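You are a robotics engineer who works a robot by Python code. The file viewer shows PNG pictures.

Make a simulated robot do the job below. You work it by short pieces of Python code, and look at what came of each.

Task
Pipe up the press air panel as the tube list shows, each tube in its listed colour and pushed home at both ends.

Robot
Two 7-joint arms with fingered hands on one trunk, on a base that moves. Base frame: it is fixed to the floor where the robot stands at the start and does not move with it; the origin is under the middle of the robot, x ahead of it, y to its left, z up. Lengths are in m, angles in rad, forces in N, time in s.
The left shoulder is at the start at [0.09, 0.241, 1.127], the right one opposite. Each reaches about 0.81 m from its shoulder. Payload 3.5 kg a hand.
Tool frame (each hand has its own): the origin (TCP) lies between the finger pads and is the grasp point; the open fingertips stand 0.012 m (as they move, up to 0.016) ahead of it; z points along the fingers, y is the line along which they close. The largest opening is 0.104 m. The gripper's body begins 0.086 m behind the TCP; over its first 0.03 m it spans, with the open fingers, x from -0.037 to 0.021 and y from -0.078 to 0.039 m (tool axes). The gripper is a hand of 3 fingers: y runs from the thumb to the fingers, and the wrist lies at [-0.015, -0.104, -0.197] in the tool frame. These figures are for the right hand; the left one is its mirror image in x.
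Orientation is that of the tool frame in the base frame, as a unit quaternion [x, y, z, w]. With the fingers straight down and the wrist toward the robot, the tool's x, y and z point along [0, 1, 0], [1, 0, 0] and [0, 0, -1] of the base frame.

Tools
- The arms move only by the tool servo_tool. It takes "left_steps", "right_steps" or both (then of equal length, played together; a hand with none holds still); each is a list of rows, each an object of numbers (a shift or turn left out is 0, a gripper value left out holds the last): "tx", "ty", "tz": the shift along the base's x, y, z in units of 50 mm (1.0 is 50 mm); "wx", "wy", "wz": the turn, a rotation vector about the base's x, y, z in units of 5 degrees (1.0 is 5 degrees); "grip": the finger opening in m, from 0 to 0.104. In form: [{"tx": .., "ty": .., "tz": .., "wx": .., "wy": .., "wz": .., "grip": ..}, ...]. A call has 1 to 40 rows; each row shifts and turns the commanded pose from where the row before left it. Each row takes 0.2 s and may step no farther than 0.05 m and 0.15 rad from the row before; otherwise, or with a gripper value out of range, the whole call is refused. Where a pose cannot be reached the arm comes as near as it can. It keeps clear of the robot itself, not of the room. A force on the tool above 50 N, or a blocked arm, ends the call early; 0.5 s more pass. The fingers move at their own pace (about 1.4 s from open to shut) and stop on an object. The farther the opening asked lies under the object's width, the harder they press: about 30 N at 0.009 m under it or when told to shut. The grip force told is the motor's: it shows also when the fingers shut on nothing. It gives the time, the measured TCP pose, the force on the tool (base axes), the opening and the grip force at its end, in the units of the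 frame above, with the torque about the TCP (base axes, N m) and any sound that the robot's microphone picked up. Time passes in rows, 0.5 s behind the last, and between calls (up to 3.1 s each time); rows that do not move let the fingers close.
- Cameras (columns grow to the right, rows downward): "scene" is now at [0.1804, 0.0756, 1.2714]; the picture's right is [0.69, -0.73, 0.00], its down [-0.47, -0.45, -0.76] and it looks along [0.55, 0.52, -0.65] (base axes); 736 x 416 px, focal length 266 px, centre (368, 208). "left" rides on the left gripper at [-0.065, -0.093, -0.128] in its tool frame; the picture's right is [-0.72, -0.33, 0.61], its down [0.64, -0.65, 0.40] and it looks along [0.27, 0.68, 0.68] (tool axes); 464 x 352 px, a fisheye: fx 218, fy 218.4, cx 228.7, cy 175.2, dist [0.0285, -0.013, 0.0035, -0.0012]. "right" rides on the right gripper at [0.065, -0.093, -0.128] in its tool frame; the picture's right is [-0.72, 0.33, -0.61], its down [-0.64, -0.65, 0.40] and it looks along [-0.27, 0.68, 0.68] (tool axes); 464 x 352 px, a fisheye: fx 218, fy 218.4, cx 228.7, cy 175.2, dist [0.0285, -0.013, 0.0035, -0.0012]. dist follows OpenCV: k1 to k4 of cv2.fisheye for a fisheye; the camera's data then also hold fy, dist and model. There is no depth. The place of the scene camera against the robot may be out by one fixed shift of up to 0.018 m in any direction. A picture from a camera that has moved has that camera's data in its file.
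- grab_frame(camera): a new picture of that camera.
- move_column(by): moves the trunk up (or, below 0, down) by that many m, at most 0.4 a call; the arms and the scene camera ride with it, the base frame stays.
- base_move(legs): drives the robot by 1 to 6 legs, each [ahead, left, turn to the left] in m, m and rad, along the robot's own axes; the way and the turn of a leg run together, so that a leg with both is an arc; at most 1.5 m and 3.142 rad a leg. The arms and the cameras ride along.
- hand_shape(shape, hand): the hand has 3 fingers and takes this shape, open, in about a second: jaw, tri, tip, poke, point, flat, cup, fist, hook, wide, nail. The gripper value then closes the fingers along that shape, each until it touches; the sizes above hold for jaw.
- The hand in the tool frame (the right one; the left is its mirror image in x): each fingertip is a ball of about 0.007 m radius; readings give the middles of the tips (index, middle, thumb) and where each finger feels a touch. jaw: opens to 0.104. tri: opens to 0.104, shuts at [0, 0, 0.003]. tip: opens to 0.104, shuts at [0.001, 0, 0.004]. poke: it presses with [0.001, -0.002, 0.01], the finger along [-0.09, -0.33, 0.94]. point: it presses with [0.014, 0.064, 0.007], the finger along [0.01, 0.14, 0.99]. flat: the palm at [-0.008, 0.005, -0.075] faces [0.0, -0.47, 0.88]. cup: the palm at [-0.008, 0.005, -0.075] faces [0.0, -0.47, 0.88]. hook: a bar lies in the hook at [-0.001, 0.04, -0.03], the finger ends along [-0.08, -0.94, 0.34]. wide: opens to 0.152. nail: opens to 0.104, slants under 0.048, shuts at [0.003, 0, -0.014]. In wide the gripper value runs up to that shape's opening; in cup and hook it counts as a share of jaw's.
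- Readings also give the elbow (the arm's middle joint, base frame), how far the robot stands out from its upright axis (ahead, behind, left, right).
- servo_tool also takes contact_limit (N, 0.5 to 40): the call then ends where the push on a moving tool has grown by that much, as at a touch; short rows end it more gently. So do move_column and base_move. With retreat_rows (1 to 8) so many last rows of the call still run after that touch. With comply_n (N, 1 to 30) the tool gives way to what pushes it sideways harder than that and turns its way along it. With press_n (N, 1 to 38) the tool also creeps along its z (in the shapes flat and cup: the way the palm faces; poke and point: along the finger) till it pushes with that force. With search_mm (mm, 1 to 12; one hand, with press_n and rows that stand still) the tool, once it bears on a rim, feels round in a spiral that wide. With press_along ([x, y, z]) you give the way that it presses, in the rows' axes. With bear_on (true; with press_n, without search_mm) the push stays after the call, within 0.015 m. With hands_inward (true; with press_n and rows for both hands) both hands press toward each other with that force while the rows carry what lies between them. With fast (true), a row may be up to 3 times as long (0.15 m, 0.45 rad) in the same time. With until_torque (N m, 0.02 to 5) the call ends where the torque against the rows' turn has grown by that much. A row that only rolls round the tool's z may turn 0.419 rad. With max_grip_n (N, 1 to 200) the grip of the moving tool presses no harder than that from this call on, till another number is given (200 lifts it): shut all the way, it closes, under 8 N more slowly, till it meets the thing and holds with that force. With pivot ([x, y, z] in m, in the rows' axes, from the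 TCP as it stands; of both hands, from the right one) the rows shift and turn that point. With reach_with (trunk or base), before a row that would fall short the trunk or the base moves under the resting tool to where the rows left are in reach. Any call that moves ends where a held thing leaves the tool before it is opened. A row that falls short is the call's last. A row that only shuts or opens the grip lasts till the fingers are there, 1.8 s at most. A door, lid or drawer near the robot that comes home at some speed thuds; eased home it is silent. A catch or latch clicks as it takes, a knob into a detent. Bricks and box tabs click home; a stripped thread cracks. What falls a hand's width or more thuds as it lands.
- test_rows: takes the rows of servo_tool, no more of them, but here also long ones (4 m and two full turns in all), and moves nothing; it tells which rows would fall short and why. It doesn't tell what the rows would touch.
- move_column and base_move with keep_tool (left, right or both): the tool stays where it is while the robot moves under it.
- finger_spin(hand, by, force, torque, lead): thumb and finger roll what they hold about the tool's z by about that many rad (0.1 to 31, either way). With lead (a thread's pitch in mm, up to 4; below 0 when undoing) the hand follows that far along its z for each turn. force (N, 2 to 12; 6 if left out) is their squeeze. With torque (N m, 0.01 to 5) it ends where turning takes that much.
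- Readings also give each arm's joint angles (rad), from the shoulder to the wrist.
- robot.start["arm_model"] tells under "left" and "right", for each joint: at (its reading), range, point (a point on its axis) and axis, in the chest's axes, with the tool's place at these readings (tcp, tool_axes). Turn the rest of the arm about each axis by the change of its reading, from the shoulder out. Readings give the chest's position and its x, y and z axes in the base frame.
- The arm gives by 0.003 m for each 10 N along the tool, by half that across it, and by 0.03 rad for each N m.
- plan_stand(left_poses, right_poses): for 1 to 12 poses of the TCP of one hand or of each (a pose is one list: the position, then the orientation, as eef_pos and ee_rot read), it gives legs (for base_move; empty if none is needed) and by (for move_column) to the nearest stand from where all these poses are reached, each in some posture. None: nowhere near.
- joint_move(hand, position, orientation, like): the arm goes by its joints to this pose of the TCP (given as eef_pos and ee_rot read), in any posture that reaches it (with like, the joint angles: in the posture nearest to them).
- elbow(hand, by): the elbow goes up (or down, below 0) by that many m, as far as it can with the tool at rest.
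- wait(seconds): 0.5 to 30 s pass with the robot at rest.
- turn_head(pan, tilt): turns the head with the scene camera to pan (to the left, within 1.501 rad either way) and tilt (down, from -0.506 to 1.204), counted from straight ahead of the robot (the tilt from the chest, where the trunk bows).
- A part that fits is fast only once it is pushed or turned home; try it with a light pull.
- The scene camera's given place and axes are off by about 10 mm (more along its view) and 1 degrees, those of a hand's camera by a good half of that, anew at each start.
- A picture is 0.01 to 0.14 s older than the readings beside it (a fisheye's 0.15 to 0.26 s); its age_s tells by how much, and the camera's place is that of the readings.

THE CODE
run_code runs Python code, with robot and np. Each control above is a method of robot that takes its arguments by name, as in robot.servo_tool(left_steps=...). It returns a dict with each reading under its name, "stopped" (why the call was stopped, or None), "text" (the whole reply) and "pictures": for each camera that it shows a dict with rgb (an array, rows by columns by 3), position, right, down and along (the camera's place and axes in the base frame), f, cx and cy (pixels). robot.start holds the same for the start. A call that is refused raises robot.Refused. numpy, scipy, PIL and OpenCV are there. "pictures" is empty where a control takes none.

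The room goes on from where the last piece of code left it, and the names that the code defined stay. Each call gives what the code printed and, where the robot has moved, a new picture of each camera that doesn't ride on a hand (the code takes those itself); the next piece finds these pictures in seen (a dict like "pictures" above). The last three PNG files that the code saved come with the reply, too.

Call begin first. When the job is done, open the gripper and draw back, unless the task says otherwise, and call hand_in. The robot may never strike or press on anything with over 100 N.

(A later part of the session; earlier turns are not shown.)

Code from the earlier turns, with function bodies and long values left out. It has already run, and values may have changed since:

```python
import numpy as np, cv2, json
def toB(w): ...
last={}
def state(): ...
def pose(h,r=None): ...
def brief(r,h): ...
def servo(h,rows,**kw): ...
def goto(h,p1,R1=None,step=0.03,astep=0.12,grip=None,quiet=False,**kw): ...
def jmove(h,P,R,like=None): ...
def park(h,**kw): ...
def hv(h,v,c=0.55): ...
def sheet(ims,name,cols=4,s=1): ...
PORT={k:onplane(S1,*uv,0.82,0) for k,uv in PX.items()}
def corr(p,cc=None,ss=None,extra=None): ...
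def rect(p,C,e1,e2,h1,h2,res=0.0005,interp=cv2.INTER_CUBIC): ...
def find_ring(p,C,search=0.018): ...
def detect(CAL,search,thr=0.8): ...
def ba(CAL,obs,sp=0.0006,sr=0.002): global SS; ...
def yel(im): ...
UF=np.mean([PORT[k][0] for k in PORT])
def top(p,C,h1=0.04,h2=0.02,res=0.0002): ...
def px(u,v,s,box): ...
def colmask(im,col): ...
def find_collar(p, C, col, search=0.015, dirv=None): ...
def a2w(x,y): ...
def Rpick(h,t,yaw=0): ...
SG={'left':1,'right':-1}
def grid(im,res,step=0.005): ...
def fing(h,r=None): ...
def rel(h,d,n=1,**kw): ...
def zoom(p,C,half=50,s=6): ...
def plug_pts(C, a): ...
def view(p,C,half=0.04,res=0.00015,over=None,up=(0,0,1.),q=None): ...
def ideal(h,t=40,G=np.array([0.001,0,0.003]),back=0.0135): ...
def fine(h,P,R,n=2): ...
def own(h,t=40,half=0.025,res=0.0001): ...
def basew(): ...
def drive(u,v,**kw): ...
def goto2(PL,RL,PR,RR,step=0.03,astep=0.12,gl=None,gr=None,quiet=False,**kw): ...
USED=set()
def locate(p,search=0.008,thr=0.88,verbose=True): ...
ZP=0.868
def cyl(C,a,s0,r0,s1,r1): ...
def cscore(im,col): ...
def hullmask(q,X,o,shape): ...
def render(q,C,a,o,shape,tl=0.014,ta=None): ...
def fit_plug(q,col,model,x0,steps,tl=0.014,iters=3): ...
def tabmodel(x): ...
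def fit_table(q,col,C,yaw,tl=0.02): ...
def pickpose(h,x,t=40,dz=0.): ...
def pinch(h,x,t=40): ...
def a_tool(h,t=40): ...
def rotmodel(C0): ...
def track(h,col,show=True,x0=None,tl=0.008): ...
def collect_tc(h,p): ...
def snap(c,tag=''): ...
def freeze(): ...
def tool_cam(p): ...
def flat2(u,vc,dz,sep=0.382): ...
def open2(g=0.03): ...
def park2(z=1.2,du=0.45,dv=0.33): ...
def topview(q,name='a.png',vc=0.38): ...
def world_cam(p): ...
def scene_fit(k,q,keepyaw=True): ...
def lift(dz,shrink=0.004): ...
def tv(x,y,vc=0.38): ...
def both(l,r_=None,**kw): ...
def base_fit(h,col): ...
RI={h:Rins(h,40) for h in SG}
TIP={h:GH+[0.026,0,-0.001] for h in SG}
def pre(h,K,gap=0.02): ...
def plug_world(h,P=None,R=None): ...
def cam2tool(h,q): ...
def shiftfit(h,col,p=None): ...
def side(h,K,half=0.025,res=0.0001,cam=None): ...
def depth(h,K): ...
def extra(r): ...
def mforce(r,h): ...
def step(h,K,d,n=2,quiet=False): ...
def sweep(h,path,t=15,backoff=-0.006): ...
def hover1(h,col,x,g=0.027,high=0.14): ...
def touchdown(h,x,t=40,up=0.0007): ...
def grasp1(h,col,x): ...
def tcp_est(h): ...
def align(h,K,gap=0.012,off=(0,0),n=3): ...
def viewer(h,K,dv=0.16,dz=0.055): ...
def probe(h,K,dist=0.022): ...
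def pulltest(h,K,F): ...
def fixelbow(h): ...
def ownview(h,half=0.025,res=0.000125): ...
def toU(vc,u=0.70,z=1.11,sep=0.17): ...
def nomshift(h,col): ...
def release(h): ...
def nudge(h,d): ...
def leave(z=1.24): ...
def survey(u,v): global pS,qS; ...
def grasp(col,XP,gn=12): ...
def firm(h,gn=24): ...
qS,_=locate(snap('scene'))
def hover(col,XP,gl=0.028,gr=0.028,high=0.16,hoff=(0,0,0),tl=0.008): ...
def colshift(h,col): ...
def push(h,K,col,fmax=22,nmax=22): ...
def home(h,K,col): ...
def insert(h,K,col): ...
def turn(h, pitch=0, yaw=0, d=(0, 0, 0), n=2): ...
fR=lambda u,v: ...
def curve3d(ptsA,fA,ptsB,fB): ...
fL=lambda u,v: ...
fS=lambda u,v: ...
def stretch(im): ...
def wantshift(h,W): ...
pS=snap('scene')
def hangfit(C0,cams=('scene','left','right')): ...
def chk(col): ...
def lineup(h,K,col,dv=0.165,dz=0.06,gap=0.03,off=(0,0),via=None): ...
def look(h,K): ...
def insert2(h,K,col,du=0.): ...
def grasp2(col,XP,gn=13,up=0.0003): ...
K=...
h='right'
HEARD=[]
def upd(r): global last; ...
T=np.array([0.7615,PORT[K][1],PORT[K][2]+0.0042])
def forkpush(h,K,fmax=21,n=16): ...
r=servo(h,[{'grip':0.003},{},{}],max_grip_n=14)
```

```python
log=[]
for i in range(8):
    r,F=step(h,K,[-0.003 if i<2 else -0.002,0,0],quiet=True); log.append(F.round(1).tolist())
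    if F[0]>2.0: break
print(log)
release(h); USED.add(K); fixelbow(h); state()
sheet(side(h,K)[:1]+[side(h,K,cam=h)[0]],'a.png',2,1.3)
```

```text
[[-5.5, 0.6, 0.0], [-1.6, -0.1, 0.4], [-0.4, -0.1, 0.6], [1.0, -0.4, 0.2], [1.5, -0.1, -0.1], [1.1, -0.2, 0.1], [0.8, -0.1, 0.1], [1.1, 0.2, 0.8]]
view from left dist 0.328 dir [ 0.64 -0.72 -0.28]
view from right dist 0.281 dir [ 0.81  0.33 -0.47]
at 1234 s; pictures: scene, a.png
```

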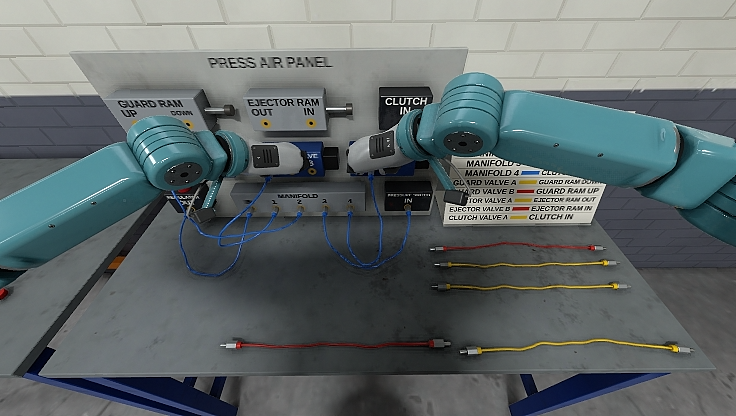

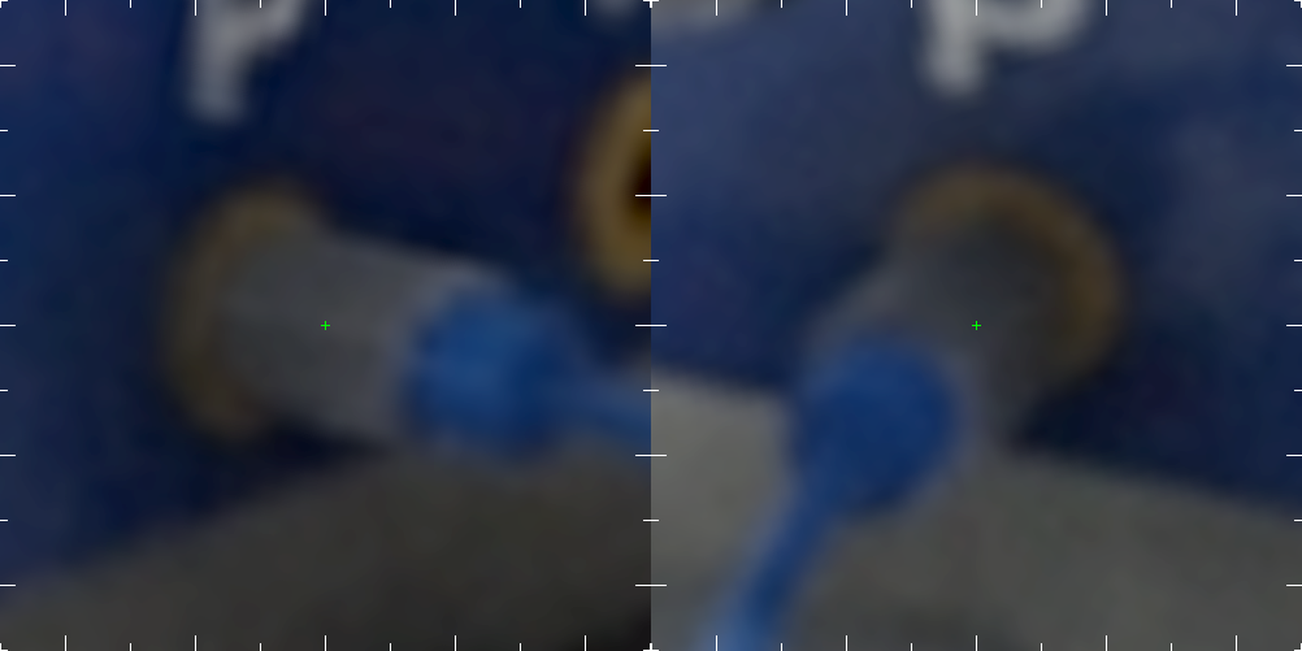

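```python
leave(1.24)
drive(0.12,0.40)
survey(0.12,0.025)
XP=scene_fit('y3',qS)
ims=hover('y',XP)
sheet(ims,'a.png',2,1.2)
```

```text
base [ 0.1216  0.4023 -0.0056] None
base [0.1186 0.0335 0.0014] None
locate scene 5 extra mm/mrad [-0.6 -0.1  0.4 -0.   0.1 -0.3] mean off [ 0.  -0.2 -0.1] rms 0.02
[1.253, 1.332, -0.789, 2.251, 1.262, -1.321, -0.082] [1.548, 1.401, -1.124, 2.258, 1.29, -1.227, -0.065]
y3 left [0.6194 0.22  ] 88.3 0.877
y3 right [ 0.6172 -0.1664] -89.5 0.884
[0.904, 0.36, -1.424, 1.489, 0.037, -1.676, 0.923] [1.04, 0.398, -1.621, 1.511, 0.185, -1.646, 1.058]
left hand-cam shift [-0.1 -1.8] tube dyaw 0.4 0.988
right hand-cam shift [1.4 0. ] tube dyaw -2.7 0.981
at 1248 s; pictures: scene, a.png
```

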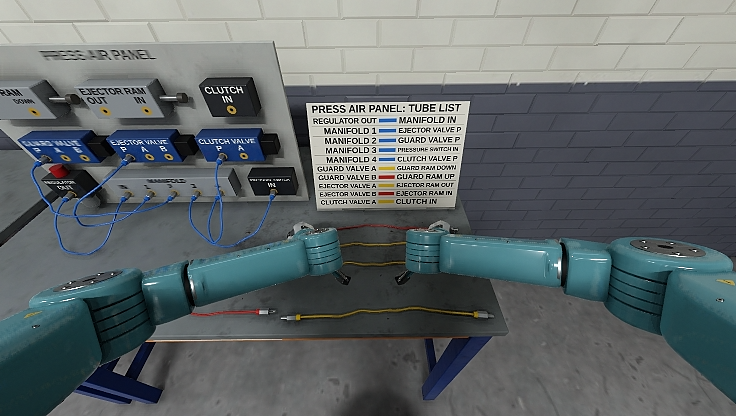

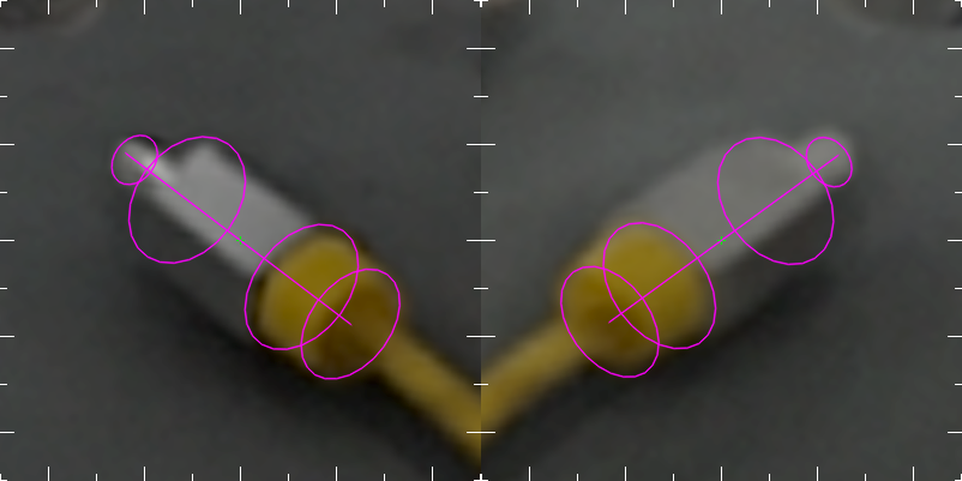

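```python
grasp2('y',XP)
sheet([ownview('left',0.025,0.0001),ownview('right',0.025,0.0001)],'a.png',2,1.0)
```

```text
left touch z 0.8718 True xy err [-0.7 -0.7]
  z at close 0.8712 left t 1254.7 pos [0.6198 0.2282 0.8712] F [ 0.3 -0.3 -0.2] w 0.0191 gf 3.0 stop None
right touch z 0.8708 True xy err [-0.1 -1.5]
  z at close 0.8709 right t 1261.0 pos [ 0.6179 -0.1779  0.871 ] F [0.1 0.5 1.4] w 0.0164 gf 2.4 stop None
left col [-1.2 -3.2] 0.96 w 0.0155 gf 11.2 | right col [-1.5 -1.9] 0.97 w 0.0143 gf 5.5 | 
  tips [[0.0003, 0.0142, 0.0023], [0.0088, -0.0022, -0.0591], [-0.0001, -0.0124, 0.002]] touch [[-0.0005, 0.0092, 0.003], None, [-0.0002, -0.0057, 0.0031]] w 0.0155 gf 11.2
  tips [[0.0006, 0.0132, 0.0039], [-0.0082, -0.002, -0.0568], [0.0, -0.0128, 0.0023]] touch [[0.0009, 0.0101, 0.005], None, [-0.0001, -0.0074, 0.0034]] w 0.0143 gf 5.5
at 1262 s; pictures: scene, a.png
```

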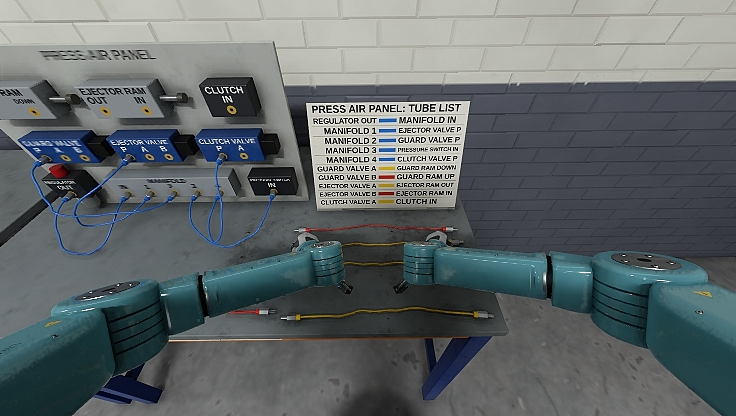

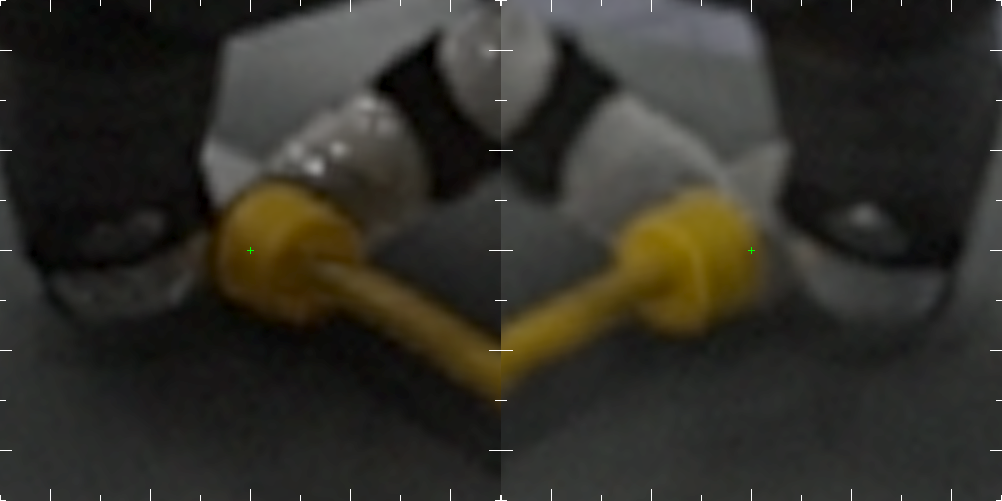

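```python
def reclose(h,col,dz=0.0005,gn=13):
    servo(h,[{'grip':0.021},{}],max_grip_n=13); nudge(h,[0,0.0,dz]); s=colshift(h,col)[0]
    r=servo(h,[{'grip':0.0},{},{},{},{},{},{},{},{}],max_grip_n=4); print('open',s.round(1),'soft',colshift(h,col)[0].round(1),end=' '); brief(r,h)
    r=servo(h,[{'grip':0.0},{},{}],max_grip_n=gn); fing(h)
for h in SG: reclose(h,'y')
state(); chk('y')
```

```text
open [-0.5 -3. ] soft [-1.5 -2.5] left t 1266.5 pos [0.6196 0.2288 0.8718] F [0.3 0.5 2.2] w 0.0108 gf 3.3 stop None
  tips [[0.0, 0.0133, 0.0042], [0.0074, -0.0035, -0.0561], [0.0, -0.0131, 0.0032]] touch [[-0.0015, 0.0087, 0.0054], None, [-0.0002, -0.0068, 0.0033]] w 0.0105 gf 6.3
open [-1. -2.] soft [-0.8 -1.5] right t 1271.6 pos [ 0.6167 -0.1763  0.8724] F [-0.3 -0.8  0.3] w 0.012 gf 4.0 stop None
  tips [[0.0009, 0.0119, 0.0042], [-0.009, -0.0016, -0.0585], [0.0003, -0.0126, 0.0036]] touch [[0.0025, 0.0089, 0.0053], None, [-0.0001, -0.0079, 0.003]] w 0.0127 gf 13.4
left col [-1.2 -2.6] 0.96 w 0.0105 gf 5.9 | right col [-1.3 -1.5] 0.97 w 0.0127 gf 12.8 |
at 1273 s; pictures: scene
```

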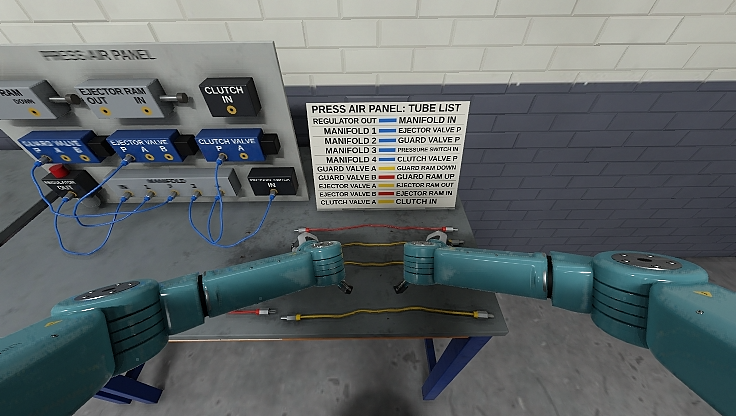

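```python
reclose('left','y',0.0009)
state(); chk('y')
```

```text
open [-1.5 -1.9] soft [-2.6 -1.2] left t 1277.4 pos [0.6193 0.2282 0.8738] F [ 0.8  0.3 -0.3] w 0.009 gf 3.9 stop None
  tips [[-0.0012, 0.0118, 0.0033], [0.0077, -0.0027, -0.0589], [-0.0007, -0.0127, 0.0036]] touch [[-0.0011, 0.0085, 0.0045], None, [-0.0011, -0.0086, 0.004]] w 0.0077 gf 13.6
left col [-2.5 -1.3] 0.95 w 0.0075 gf 13.0 | right col [-1.8 -1.3] 0.98 w 0.0129 gf 13.4 |
at 1279 s; pictures: scene
```

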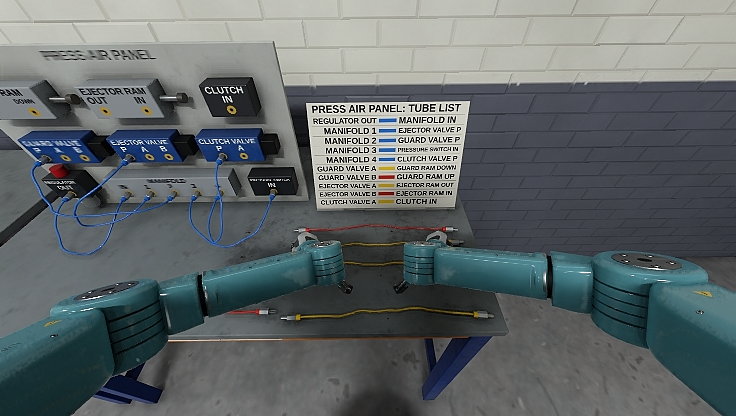

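```python
r=both([{'grip':0.0},{},{}],max_grip_n=17); chk('y')
lift(0.10,0.008); chk('y')
toU(0.025,z=1.15); chk('y')
drive(0.12,0.76); drive(0.19,0.76); chk('y')
for h in SG: fixelbow(h)
print(pose('left')[0],pose('right')[0])
K='GV_A'; lineup('left',K,'y',dz=0.065)
```

```text
left col [-3.5 -0.4] 0.96 w 0.0059 gf 16.9 | right col [-2.4 -0.6] 0.97 w 0.0115 gf 17.3 | 
  tips [[-0.0035, 0.0104, 0.0045], [0.0094, -0.0023, -0.0578], [-0.0032, -0.0134, 0.0028]] touch [[-0.003, 0.0074, 0.0048], None, [-0.0034, -0.008, 0.0041]] w 0.0058 gf 16.8
  tips [[0.0013, 0.012, 0.0036], [-0.0086, -0.0017, -0.059], [0.0005, -0.0136, 0.0025]] touch [[0.0011, 0.0087, 0.0041], None, [0.0005, -0.0075, 0.0026]] w 0.0115 gf 17.1
left col [-1.   0.8] 0.95 w 0.0058 gf 16.8 | right col [-1.5 -1.8] 0.94 w 0.0115 gf 17.1 | 
left col [-1.1  0.9] 0.93 w 0.0058 gf 16.9 | right col [-1.7 -0.3] 0.94 w 0.0101 gf 17.1 | 
base [ 0.1203  0.7627 -0.0006] None
base [0.1932 0.7594 0.0014] None
left col [-1.2  0.7] 0.9 w 0.0058 gf 17.0 | right col [-1.8 -0.6] 0.92 w 0.0101 gf 17.1 | 
[0.7094 0.8406 1.1487] [0.71   0.671  1.1501]
align errs [[-0.4, 1.5, 0.7], [0.8, -0.2, 0.2], [1.2, -1.3, 0.8]] final [-0.4 -0.9  0.1] 
left col [-1.5  1.3] 0.96 w 0.0066 gf 16.9 | right col [-1.8  0.1] 0.95 w 0.0101 gf 17.1 | 
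[1.415, 0.515, -1.581, 1.585, 1.077, -0.588, -0.55] [1.347, 0.871, -1.429, 1.974, 0.712, -0.682, -0.339]
tip-port mm [-11.2   1.5  -0.1]
at 1299 s; pictures: scene, a.png
```

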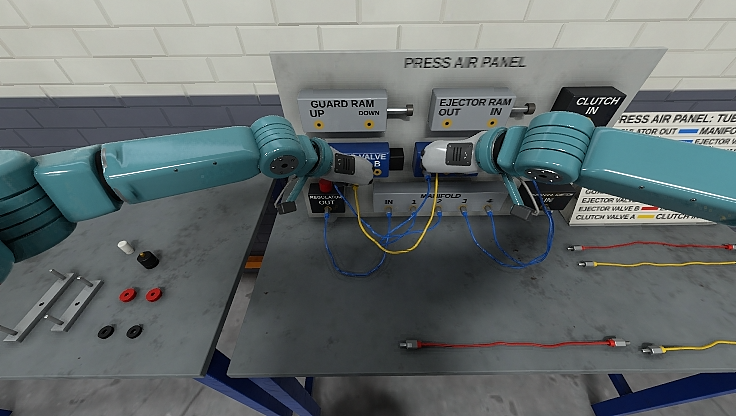

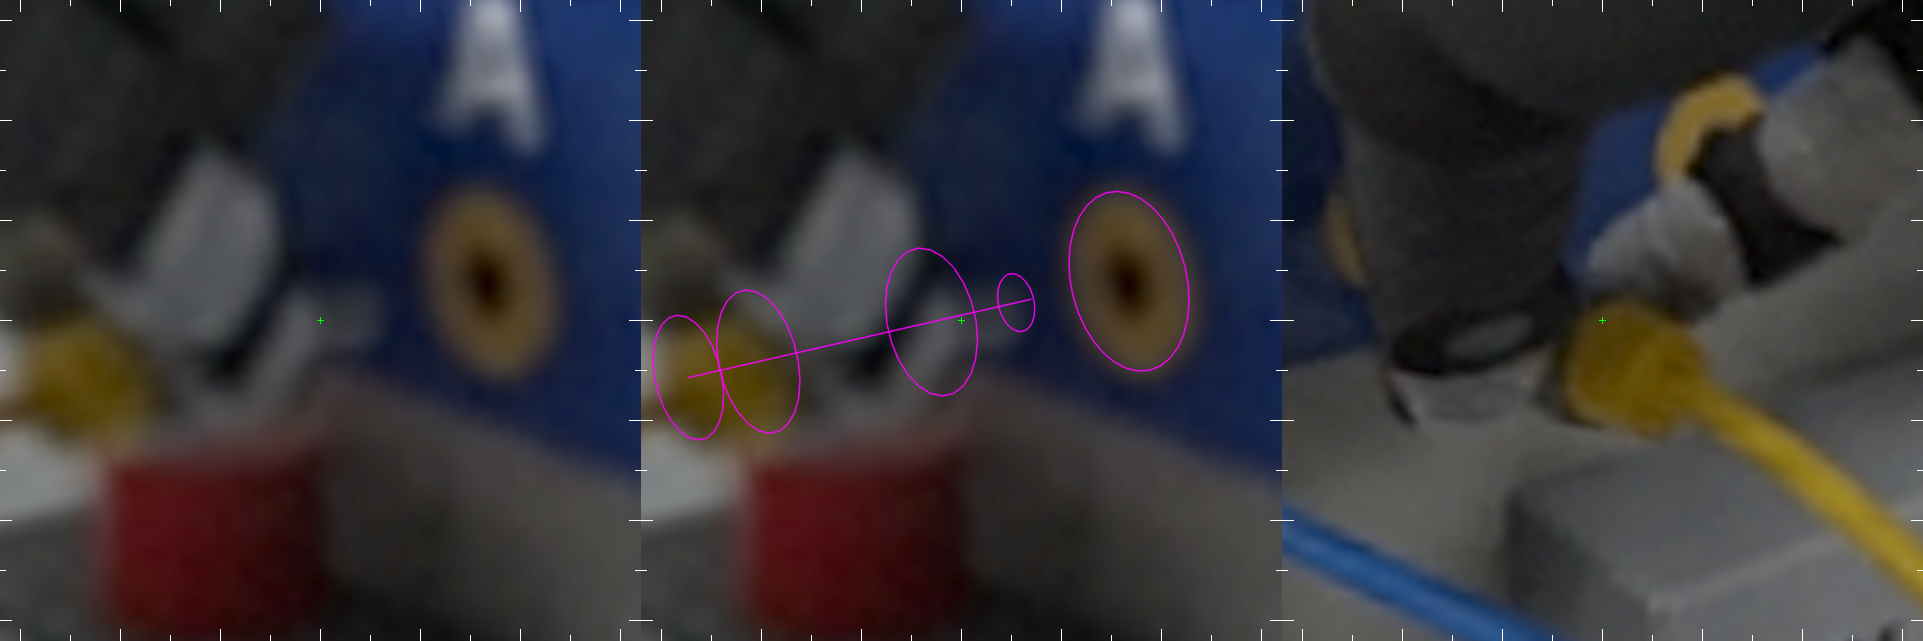

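```python
def push(h,K,col,fmax=22,nmax=22):
    global SLIP
    F=np.zeros(3); snapd=False; log=[]; firmed=False; s0,_=colshift(h,col); SLIP=False
    for i in range(nmax):
        lat=np.clip(0.00025*np.sign(F[1:])*np.maximum(np.abs(F[1:])-1.5,0),-0.001,0.001); lat[1]=min(lat[1],0)
        r,F=step(h,K,[0.0015,lat[0],lat[1]],quiet=True); s,sc=colshift(h,col); sa=s; s=s-s0
        log.append('%.1f:%s(%.1f,%.1f)%s'%(depth(h,K)*1000,F.round(0).astype(int).tolist(),s[0],s[1],(' '+r['heard']) if r.get('heard') else ''))
        if r['stopped']: print('STOP',r['stopped']); break
        if 'snap' in (r.get('heard') or ''): snapd=True
        if snapd and F[0]<-9: break
        if not snapd and (np.linalg.norm(s)>3.5 or sa[1]>3.0): print('PLUG MOVING IN PINCH'); SLIP=True; break
        if not firmed and F[0]<-5 and depth(h,K)>0.007 and sa[1]<0.3 and last[h+'_grip_force']<16: firm(h,20); firmed=True
        if F[0]<-fmax or depth(h,K)>0.021: break
    print('push',' | '.join(log),'snap' if snapd else 'NO SNAP'); return snapd,F
def home(h,K,col):
    ok,F=push(h,K,col); fing(h)
    if ok:
        ok=pulltest(h,K,F)
        if ok: release(h); USED.add(K); fixelbow(h)
    elif SLIP and depth(h,K)>0.0105 and F[0]<-4.5:
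        servo(h,[{'grip':0.026,'tx':float(toB([-0.002,0,0])[0]/0.05),'ty':float(toB([-0.002,0,0])[1]/0.05)},{},{}]); rel(h,[-0.012,0,0.025],3); print('LET GO half in')
    return ok
def fork(h,K):
    fixelbow(h); T=np.array([0.7615,PORT[K][1],PORT[K][2]+0.0050])
    goto(h,T+[0,0,0.02],RI[h],step=0.008,quiet=True,grip=0.024)
    goto(h,T,RI[h],step=0.005,quiet=True)
    for g in(0.7,0.5): nudge(h,(T-tcp_est(h))*g)
    r=servo(h,[{'grip':0.010},{},{}],max_grip_n=14); brief(r,h); look(h,K)
nudge('left',[0,-0.0014,0.0006])
ok=insert2('left',K,'y'); print(ok); chk('y')
```

```text
left t 1302.8 pos [0.7849 0.7886 1.0709] F [-0.9 -0.6  1.1] w 0.006 gf 17.4 stop stopped in row 12 (left hand): the force on the tool changed by as much as was asked; the commanded pose now lies on the row's line, as far along as the tool got
probe depth 5.0 lat [-1.9  2.5] 
collar [-1.6  1.6] -> [-1.2  2.6] 0.96
view from right dist 0.331 dir [ 0.63  0.72 -0.29]
PLUG MOVING IN PINCH
push 4.9:[-2, 0, 1](0.2,0.4) | 6.0:[-4, 0, 1](0.6,0.5) NO SNAP
  tips [[-0.0028, 0.0109, 0.0047], [0.0094, -0.0023, -0.0578], [-0.004, -0.0136, 0.0029]] touch [[-0.0032, 0.007, 0.0044], None, [-0.0039, -0.0087, 0.0038]] w 0.006 gf 16.8
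view from right dist 0.332 dir [ 0.64  0.72 -0.29]
False
left col [-0.6  3. ] 0.96 w 0.006 gf 17.0 | right col [-1.8  0.2] 0.95 w 0.0101 gf 16.5 |
at 1305 s; pictures: scene, a.png
```

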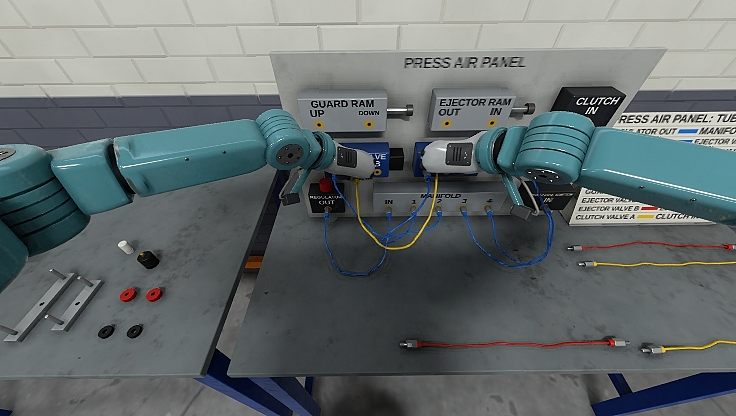

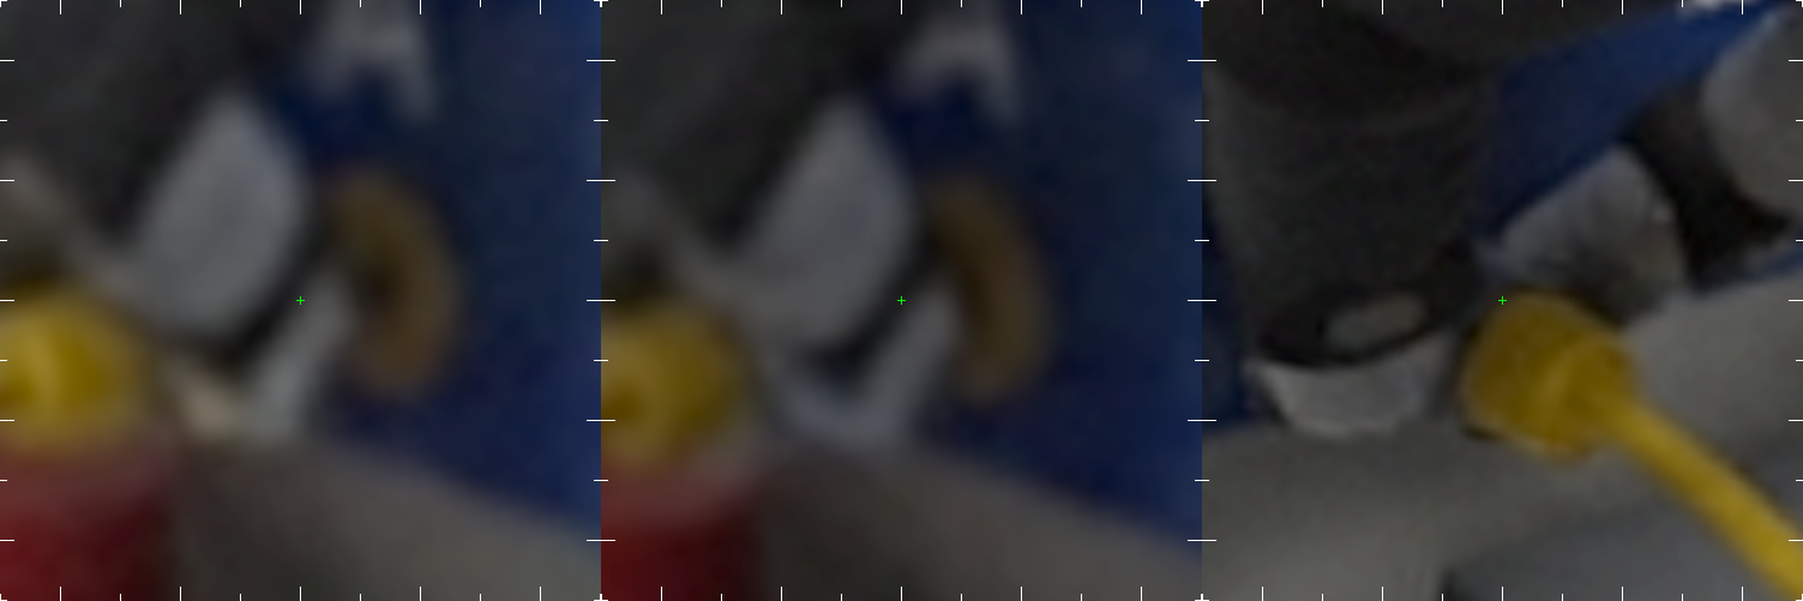

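```python
h='left'
r=servo(h,[{'grip':0.0},{}],max_grip_n=13)
log=[]; snapd=False
for i in range(12):
    r,F=step(h,K,[0.0015,0,-0.0007 if i<3 else 0],quiet=True); s,sc=colshift(h,'y')
    log.append('%.1f:%s(%.1f,%.1f) z%.1f'%(depth(h,K)*1000,F.round(0).astype(int).tolist(),s[0],s[1],(pose(h)[0][2]+TIP[h][2]-PORT[K][2])*1000))
    if 'snap' in (r.get('heard') or ''): snapd=True
    if r['stopped'] or s[1]>4.3 or abs(s[0])>4 or F[0]<-16 or (snapd and F[0]<-9): break
print(' | '.join(log),snapd); fing(h)
if snapd:
    ok=pulltest(h,K,F)
    if ok: release(h); USED.add(K); fixelbow(h)
elif depth(h,K)>0.0105 and F[0]<-4.5:
    servo(h,[{'grip':0.026,'tx':float(toB([-0.002,0,0])[0]/0.05),'ty':float(toB([-0.002,0,0])[1]/0.05)},{},{}]); rel(h,[-0.012,0,0.025],3); print('LET GO half in')
state(); chk('y')
sheet(side(h,K)[:1]+[side(h,K,cam=h)[0]],'a.png',2,1.3)
```

```text
[heard thud at 1308.3]
7.8:[-4, -1, 0](-1.2,1.7) z0.2 | 7.6:[-6, 0, 1](-2.0,1.3) z-0.1 False
  tips [[-0.0014, 0.0114, 0.0032], [0.0094, -0.0023, -0.0578], [-0.0017, -0.0135, 0.003]] touch [[-0.0012, 0.0073, 0.0045], None, [-0.0002, -0.0081, 0.0038]] w 0.0055 gf 13.0
left col [-2.1  1.3] 0.95 w 0.0055 gf 13.0 | right col [-4.  -0.3] 0.32 w 0.0 gf 16.8 | 
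view from right dist 0.332 dir [ 0.64  0.72 -0.29]
view from left dist 0.189 dir [ 0.81 -0.48 -0.35]
at 1310 s; pictures: scene, a.png
```

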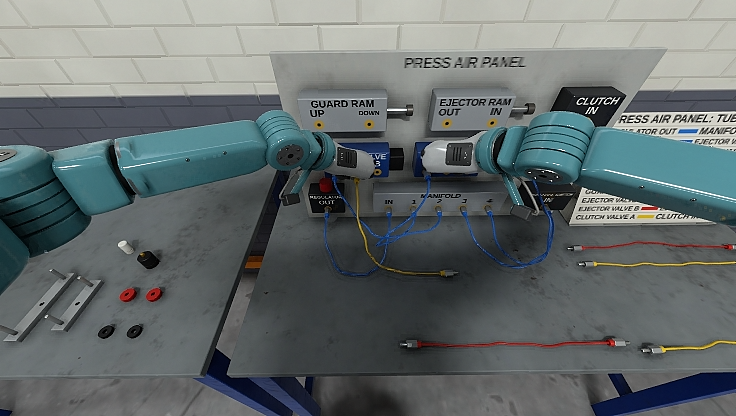

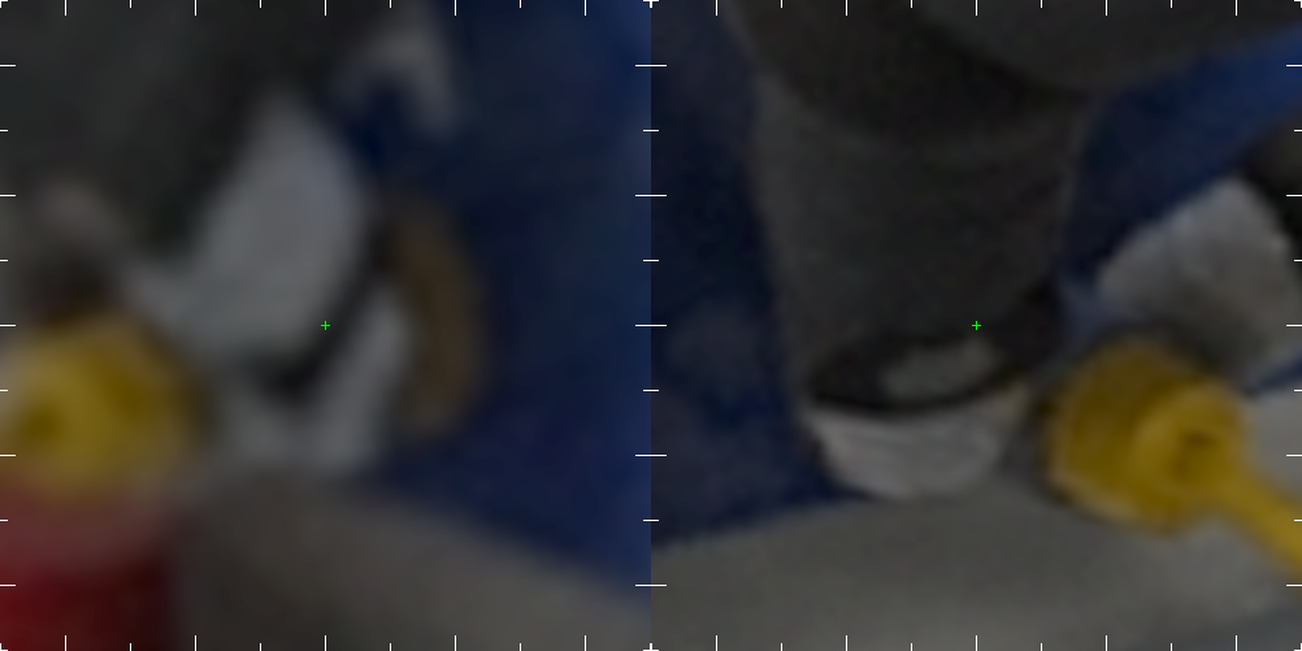

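```python
def push2(h,K,col,n=12,dz3=0.):
    log=[]; snapd=False
    for i in range(n):
        r,F=step(h,K,[0.0015,0,dz3 if i<3 else 0],quiet=True); s,sc=colshift(h,col)
        log.append('%.1f:%s(%.1f,%.1f) z%.1f'%(depth(h,K)*1000,F.round(0).astype(int).tolist(),s[0],s[1],(pose(h)[0][2]+TIP[h][2]-PORT[K][2])*1000))
        if 'snap' in (r.get('heard') or ''): snapd=True
        if r['stopped']: print(r['stopped'])
        if r['stopped'] or s[1]>4.0 or abs(s[0])>4.5 or F[0]<-17 or (snapd and F[0]<-9): break
    print(' | '.join(log),snapd); fing(h); ok=False
    if snapd:
        ok=pulltest(h,K,F)
        if ok: release(h); USED.add(K); fixelbow(h)
    elif depth(h,K)>0.0105 and F[0]<-4.5:
        servo(h,[{'grip':0.026,'tx':float(toB([-0.002,0,0])[0]/0.05),'ty':float(toB([-0.002,0,0])[1]/0.05)},{},{}]); rel(h,[-0.012,0,0.025],3); print('LET GO half in')
    state(); sheet(side(h,K)[:1]+[side(h,K,cam=h)[0]],'a.png',2,1.3); return ok
print(push2('left',K,'y'))
```

```text
[heard snap at 1318.2]
8.2:[-5, 1, 0](-2.3,0.8) z0.8 | 8.7:[-6, 1, 0](-2.1,0.9) z0.8 | 9.1:[-8, 1, 0](-1.9,1.2) z-0.1 | 10.1:[-9, 2, 1](-1.7,1.4) z-0.1 | 11.6:[-12, 2, 1](-1.6,1.7) z0.4 | 12.0:[-12, 3, 2](-1.5,1.8) z0.3 | 15.3:[-12, 2, 1](-1.9,1.6) z-0.7 True
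  tips [[-0.0011, 0.0099, 0.0036], [0.0094, -0.0023, -0.0578], [-0.0001, -0.0138, 0.0024]] touch [[-0.0011, 0.0058, 0.0049], None, [-0.0009, -0.0087, 0.0033]] w 0.0075 gf 13.0
pull 14.8:-6.3 | 13.2:-1.1 | 12.7:2.6 holds
view from right dist 0.332 dir [ 0.63  0.72 -0.29]
view from left dist 0.257 dir [ 0.77 -0.35 -0.53]
True
at 1327 s; pictures: scene, a.png
```

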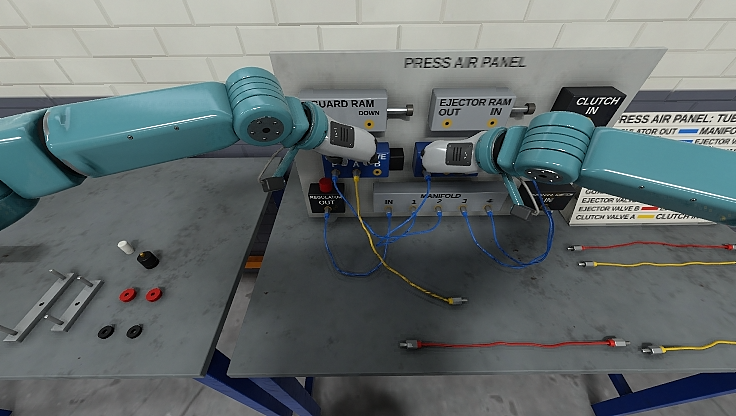

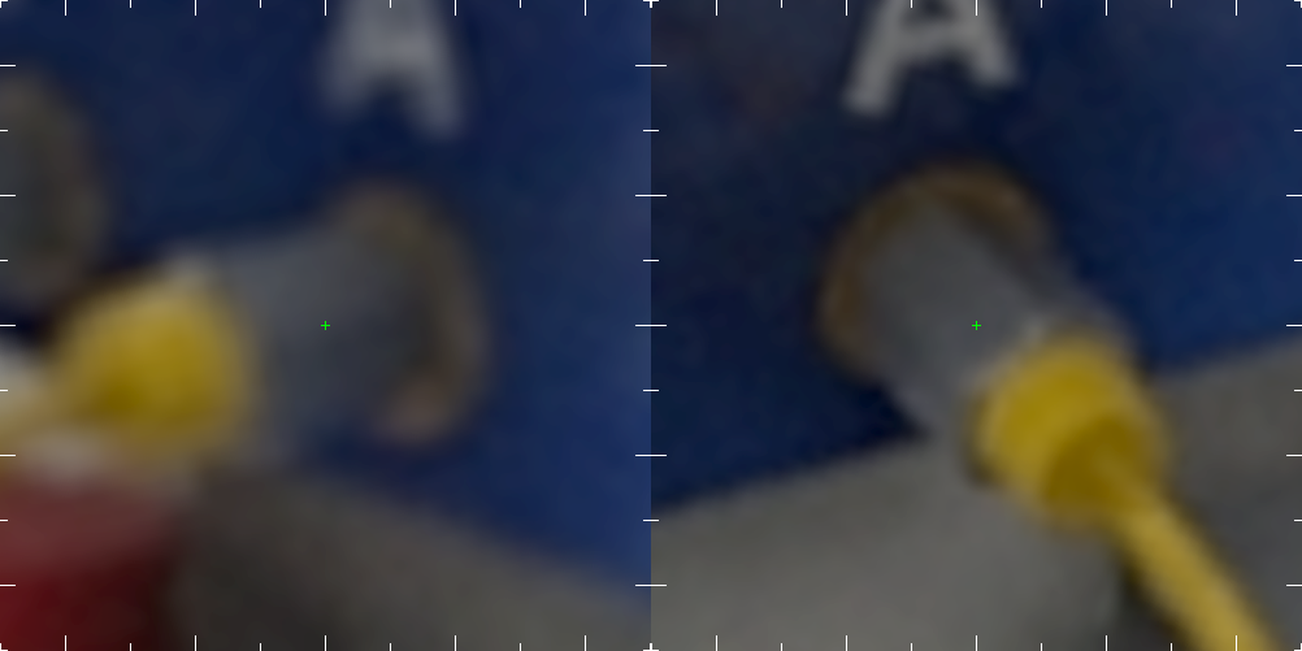

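```python
servo('right',[{'grip':0.028}],max_grip_n=14)
leave(1.24)
survey(0.09,0.72)
```

```text
base [ 0.0869  0.7244 -0.0006] None
locate scene 9 extra mm/mrad [ 0.4 -0.1 -0.1 -0.1  0.2 -0.4] mean off [0.  0.4 0.1] rms 0.03
[1.717, 1.375, -1.319, 2.234, 1.29, -1.204, -0.044] [1.693, 1.401, -1.299, 2.238, 1.297, -1.187, -0.061]
at 1336 s; pictures: scene, a.png
```

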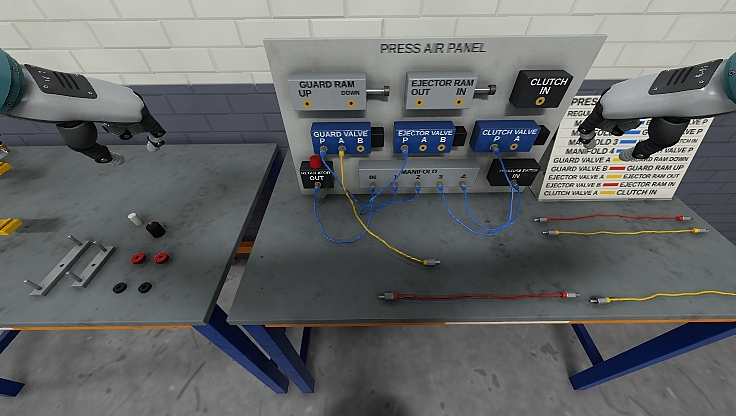

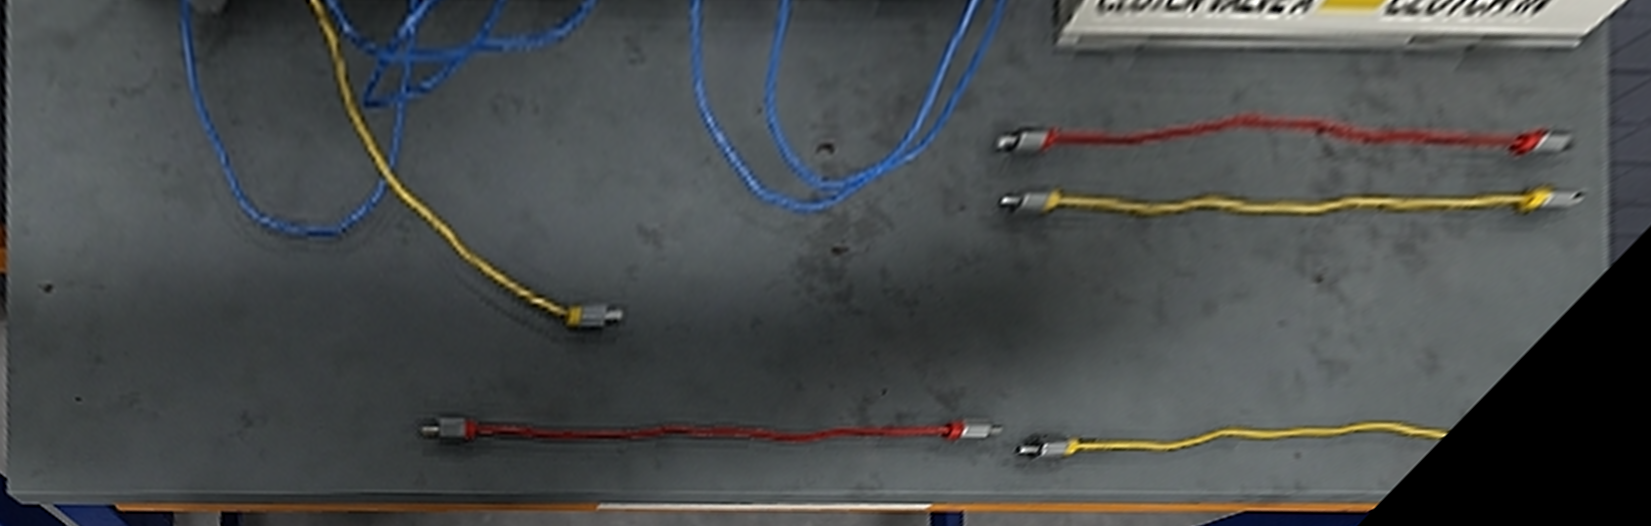

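```python
C0=tv(574,317); print(C0)
x,sc=fit_table(qS,'y',C0,-np.pi/2-0.1,0.004); print(x,sc)
x[2]=-np.pi/2
goto('right',*pickpose('right',x,dz=0.16),grip=0.028,quiet=True); goto('right',*pickpose('right',x,dz=0.06),quiet=True); state()
p=snap('right'); q=world_cam(p); C,a=tabmodel(x)
ps=snap('scene'); qs,_=locate(ps)
pl=snap('left')
sheet([view(p,C+0.005*a,0.04,0.000133,over=plug_pts(C,a),q=q)[0],view(p,C+0.005*a,0.04,0.000133,q=q)[0],view(pS,C+0.005*a,0.04,0.000133,q=qS,over=plug_pts(C,a))[0]],'a.png',3,1.0)
```

```text
[0.5864 0.5808 0.868 ]
[ 0.5867  0.5814 -1.6949] 0.9277252554893494
locate scene 9 extra mm/mrad [ 0.3 -0.1 -0.1 -0.   0.1 -0.3] mean off [0.  0.3 0.1] rms 0.03
at 1341 s; pictures: scene, a.png
```

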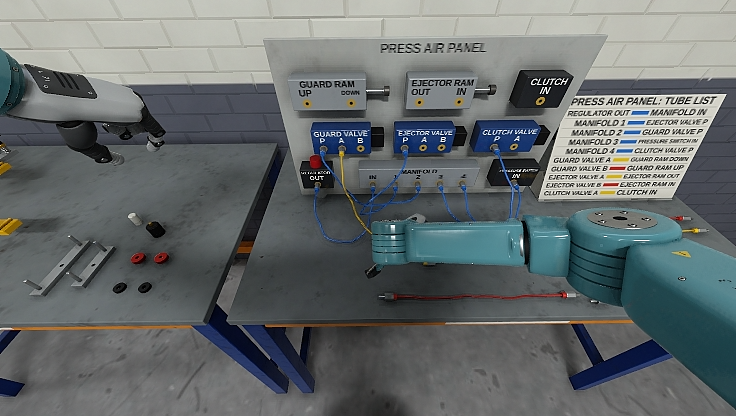

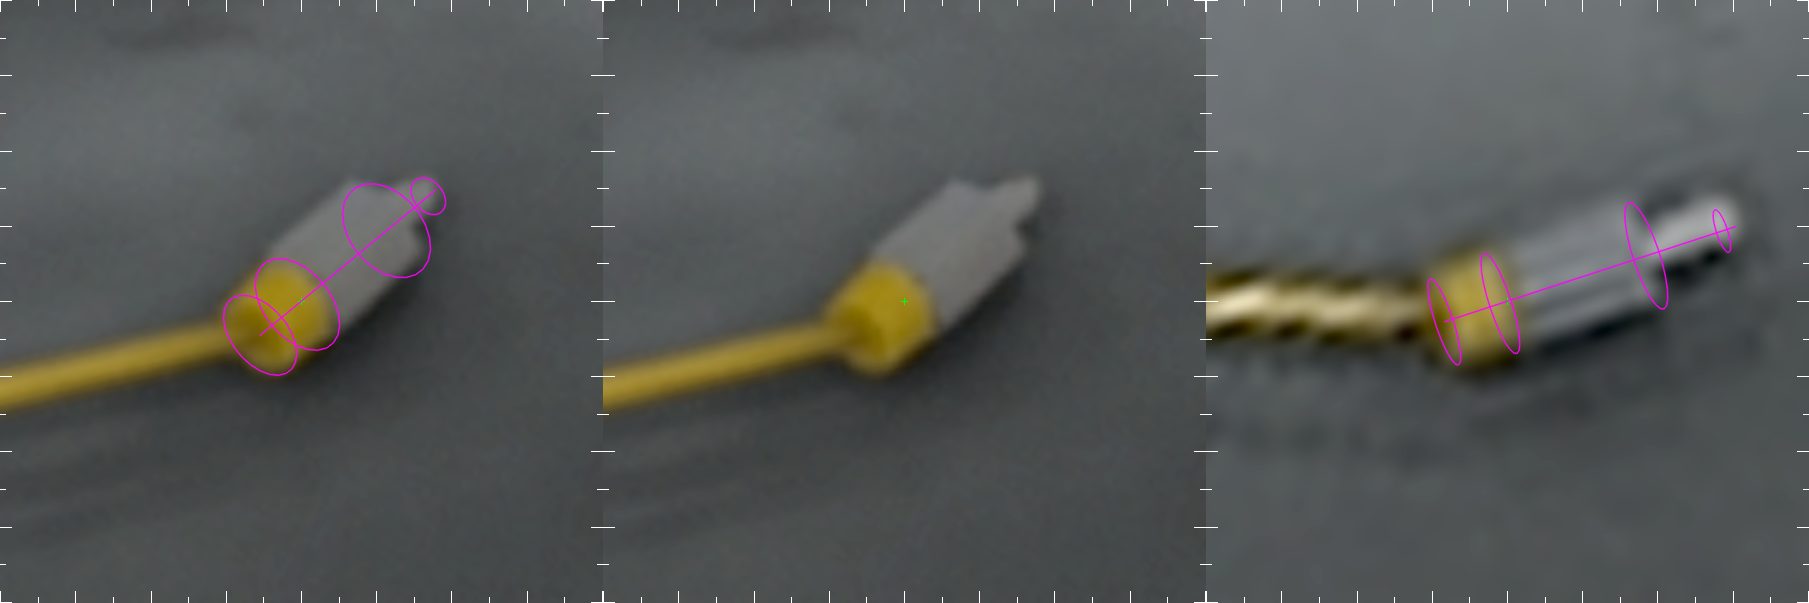

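```python
h='right'
y,sc=fit_plug(q,'y',lambda x:(np.array([x[0],x[1],ZP]),np.array([np.cos(-1.52),np.sin(-1.52),0]),np.array([np.cos(x[2]),np.sin(x[2]),0])),[x[0],x[1],-2.0],[0.002,0.002,0.2],0.008); print(y,sc)
X6=np.array([0.5*(x[0]+y[0]),0.5*(x[1]+y[1]),np.radians(-86.5)])
goto(h,*pickpose(h,X6,dz=0.012),step=0.01,quiet=True)
touchdown(h,X6,up=0.0005)
servo(h,[{'grip':0.023}]); im0=ownview(h,0.02,0.00008); print(colshift(h,'y'))
r=servo(h,[{'grip':0.0},{},{},{},{},{},{},{},{}],max_grip_n=4); brief(r,h); fing(h); im1=ownview(h,0.02,0.00008); print(colshift(h,'y'))
r=servo(h,[{'grip':0.0},{},{}],max_grip_n=14); brief(r,h); fing(h); print(colshift(h,'y'))
upd(robot.wait(seconds=3)); fing(h); print(colshift(h,'y')); im2=ownview(h,0.02,0.00008)
sheet([im0,im1,im2],'a.png',3,1.2)
```

```text
[ 0.5869  0.5821 -2.2891] 0.9869663715362549
right touch z 0.8717 True xy err [-0.  -0.8]
(array([-0.0987, -2.0706]), np.float64(0.9783308506011963))
right t 1348.0 pos [0.5876 0.5707 0.8721] F [0.5 0.2 2.4] w 0.0084 gf 2.6 stop None
  tips [[0.0001, 0.0123, 0.0048], [-0.0081, -0.0028, -0.0518], [-0.0001, -0.0148, 0.0033]] touch [[0.0012, 0.0107, 0.0071], None, [0.0001, -0.0084, 0.0044]] w 0.0084 gf 2.6
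(array([-0.071 , -1.6996]), np.float64(0.9729188680648804))
right t 1349.1 pos [0.5876 0.5706 0.8722] F [-0.1 -0.2  4.5] w 0.0082 gf 7.0 stop None
  tips [[0.0009, 0.012, 0.004], [-0.0084, -0.0022, -0.058], [-0.0001, -0.0137, 0.0029]] touch [[0.0009, 0.0097, 0.0062], None, [-0.0002, -0.008, 0.0029]] w 0.0082 gf 7.0
(array([-0.4645, -1.9446]), np.float64(0.975591778755188))
  tips [[0.0003, 0.0119, 0.004], [-0.0084, -0.0015, -0.0585], [0.0008, -0.014, 0.0036]] touch [[0.0014, 0.0076, 0.0048], None, [0.0006, -0.0089, 0.0045]] w 0.0074 gf 6.0
(array([ 0.1027, -1.5279]), np.float64(0.9743903875350952))
at 1352 s; pictures: scene, a.png
```

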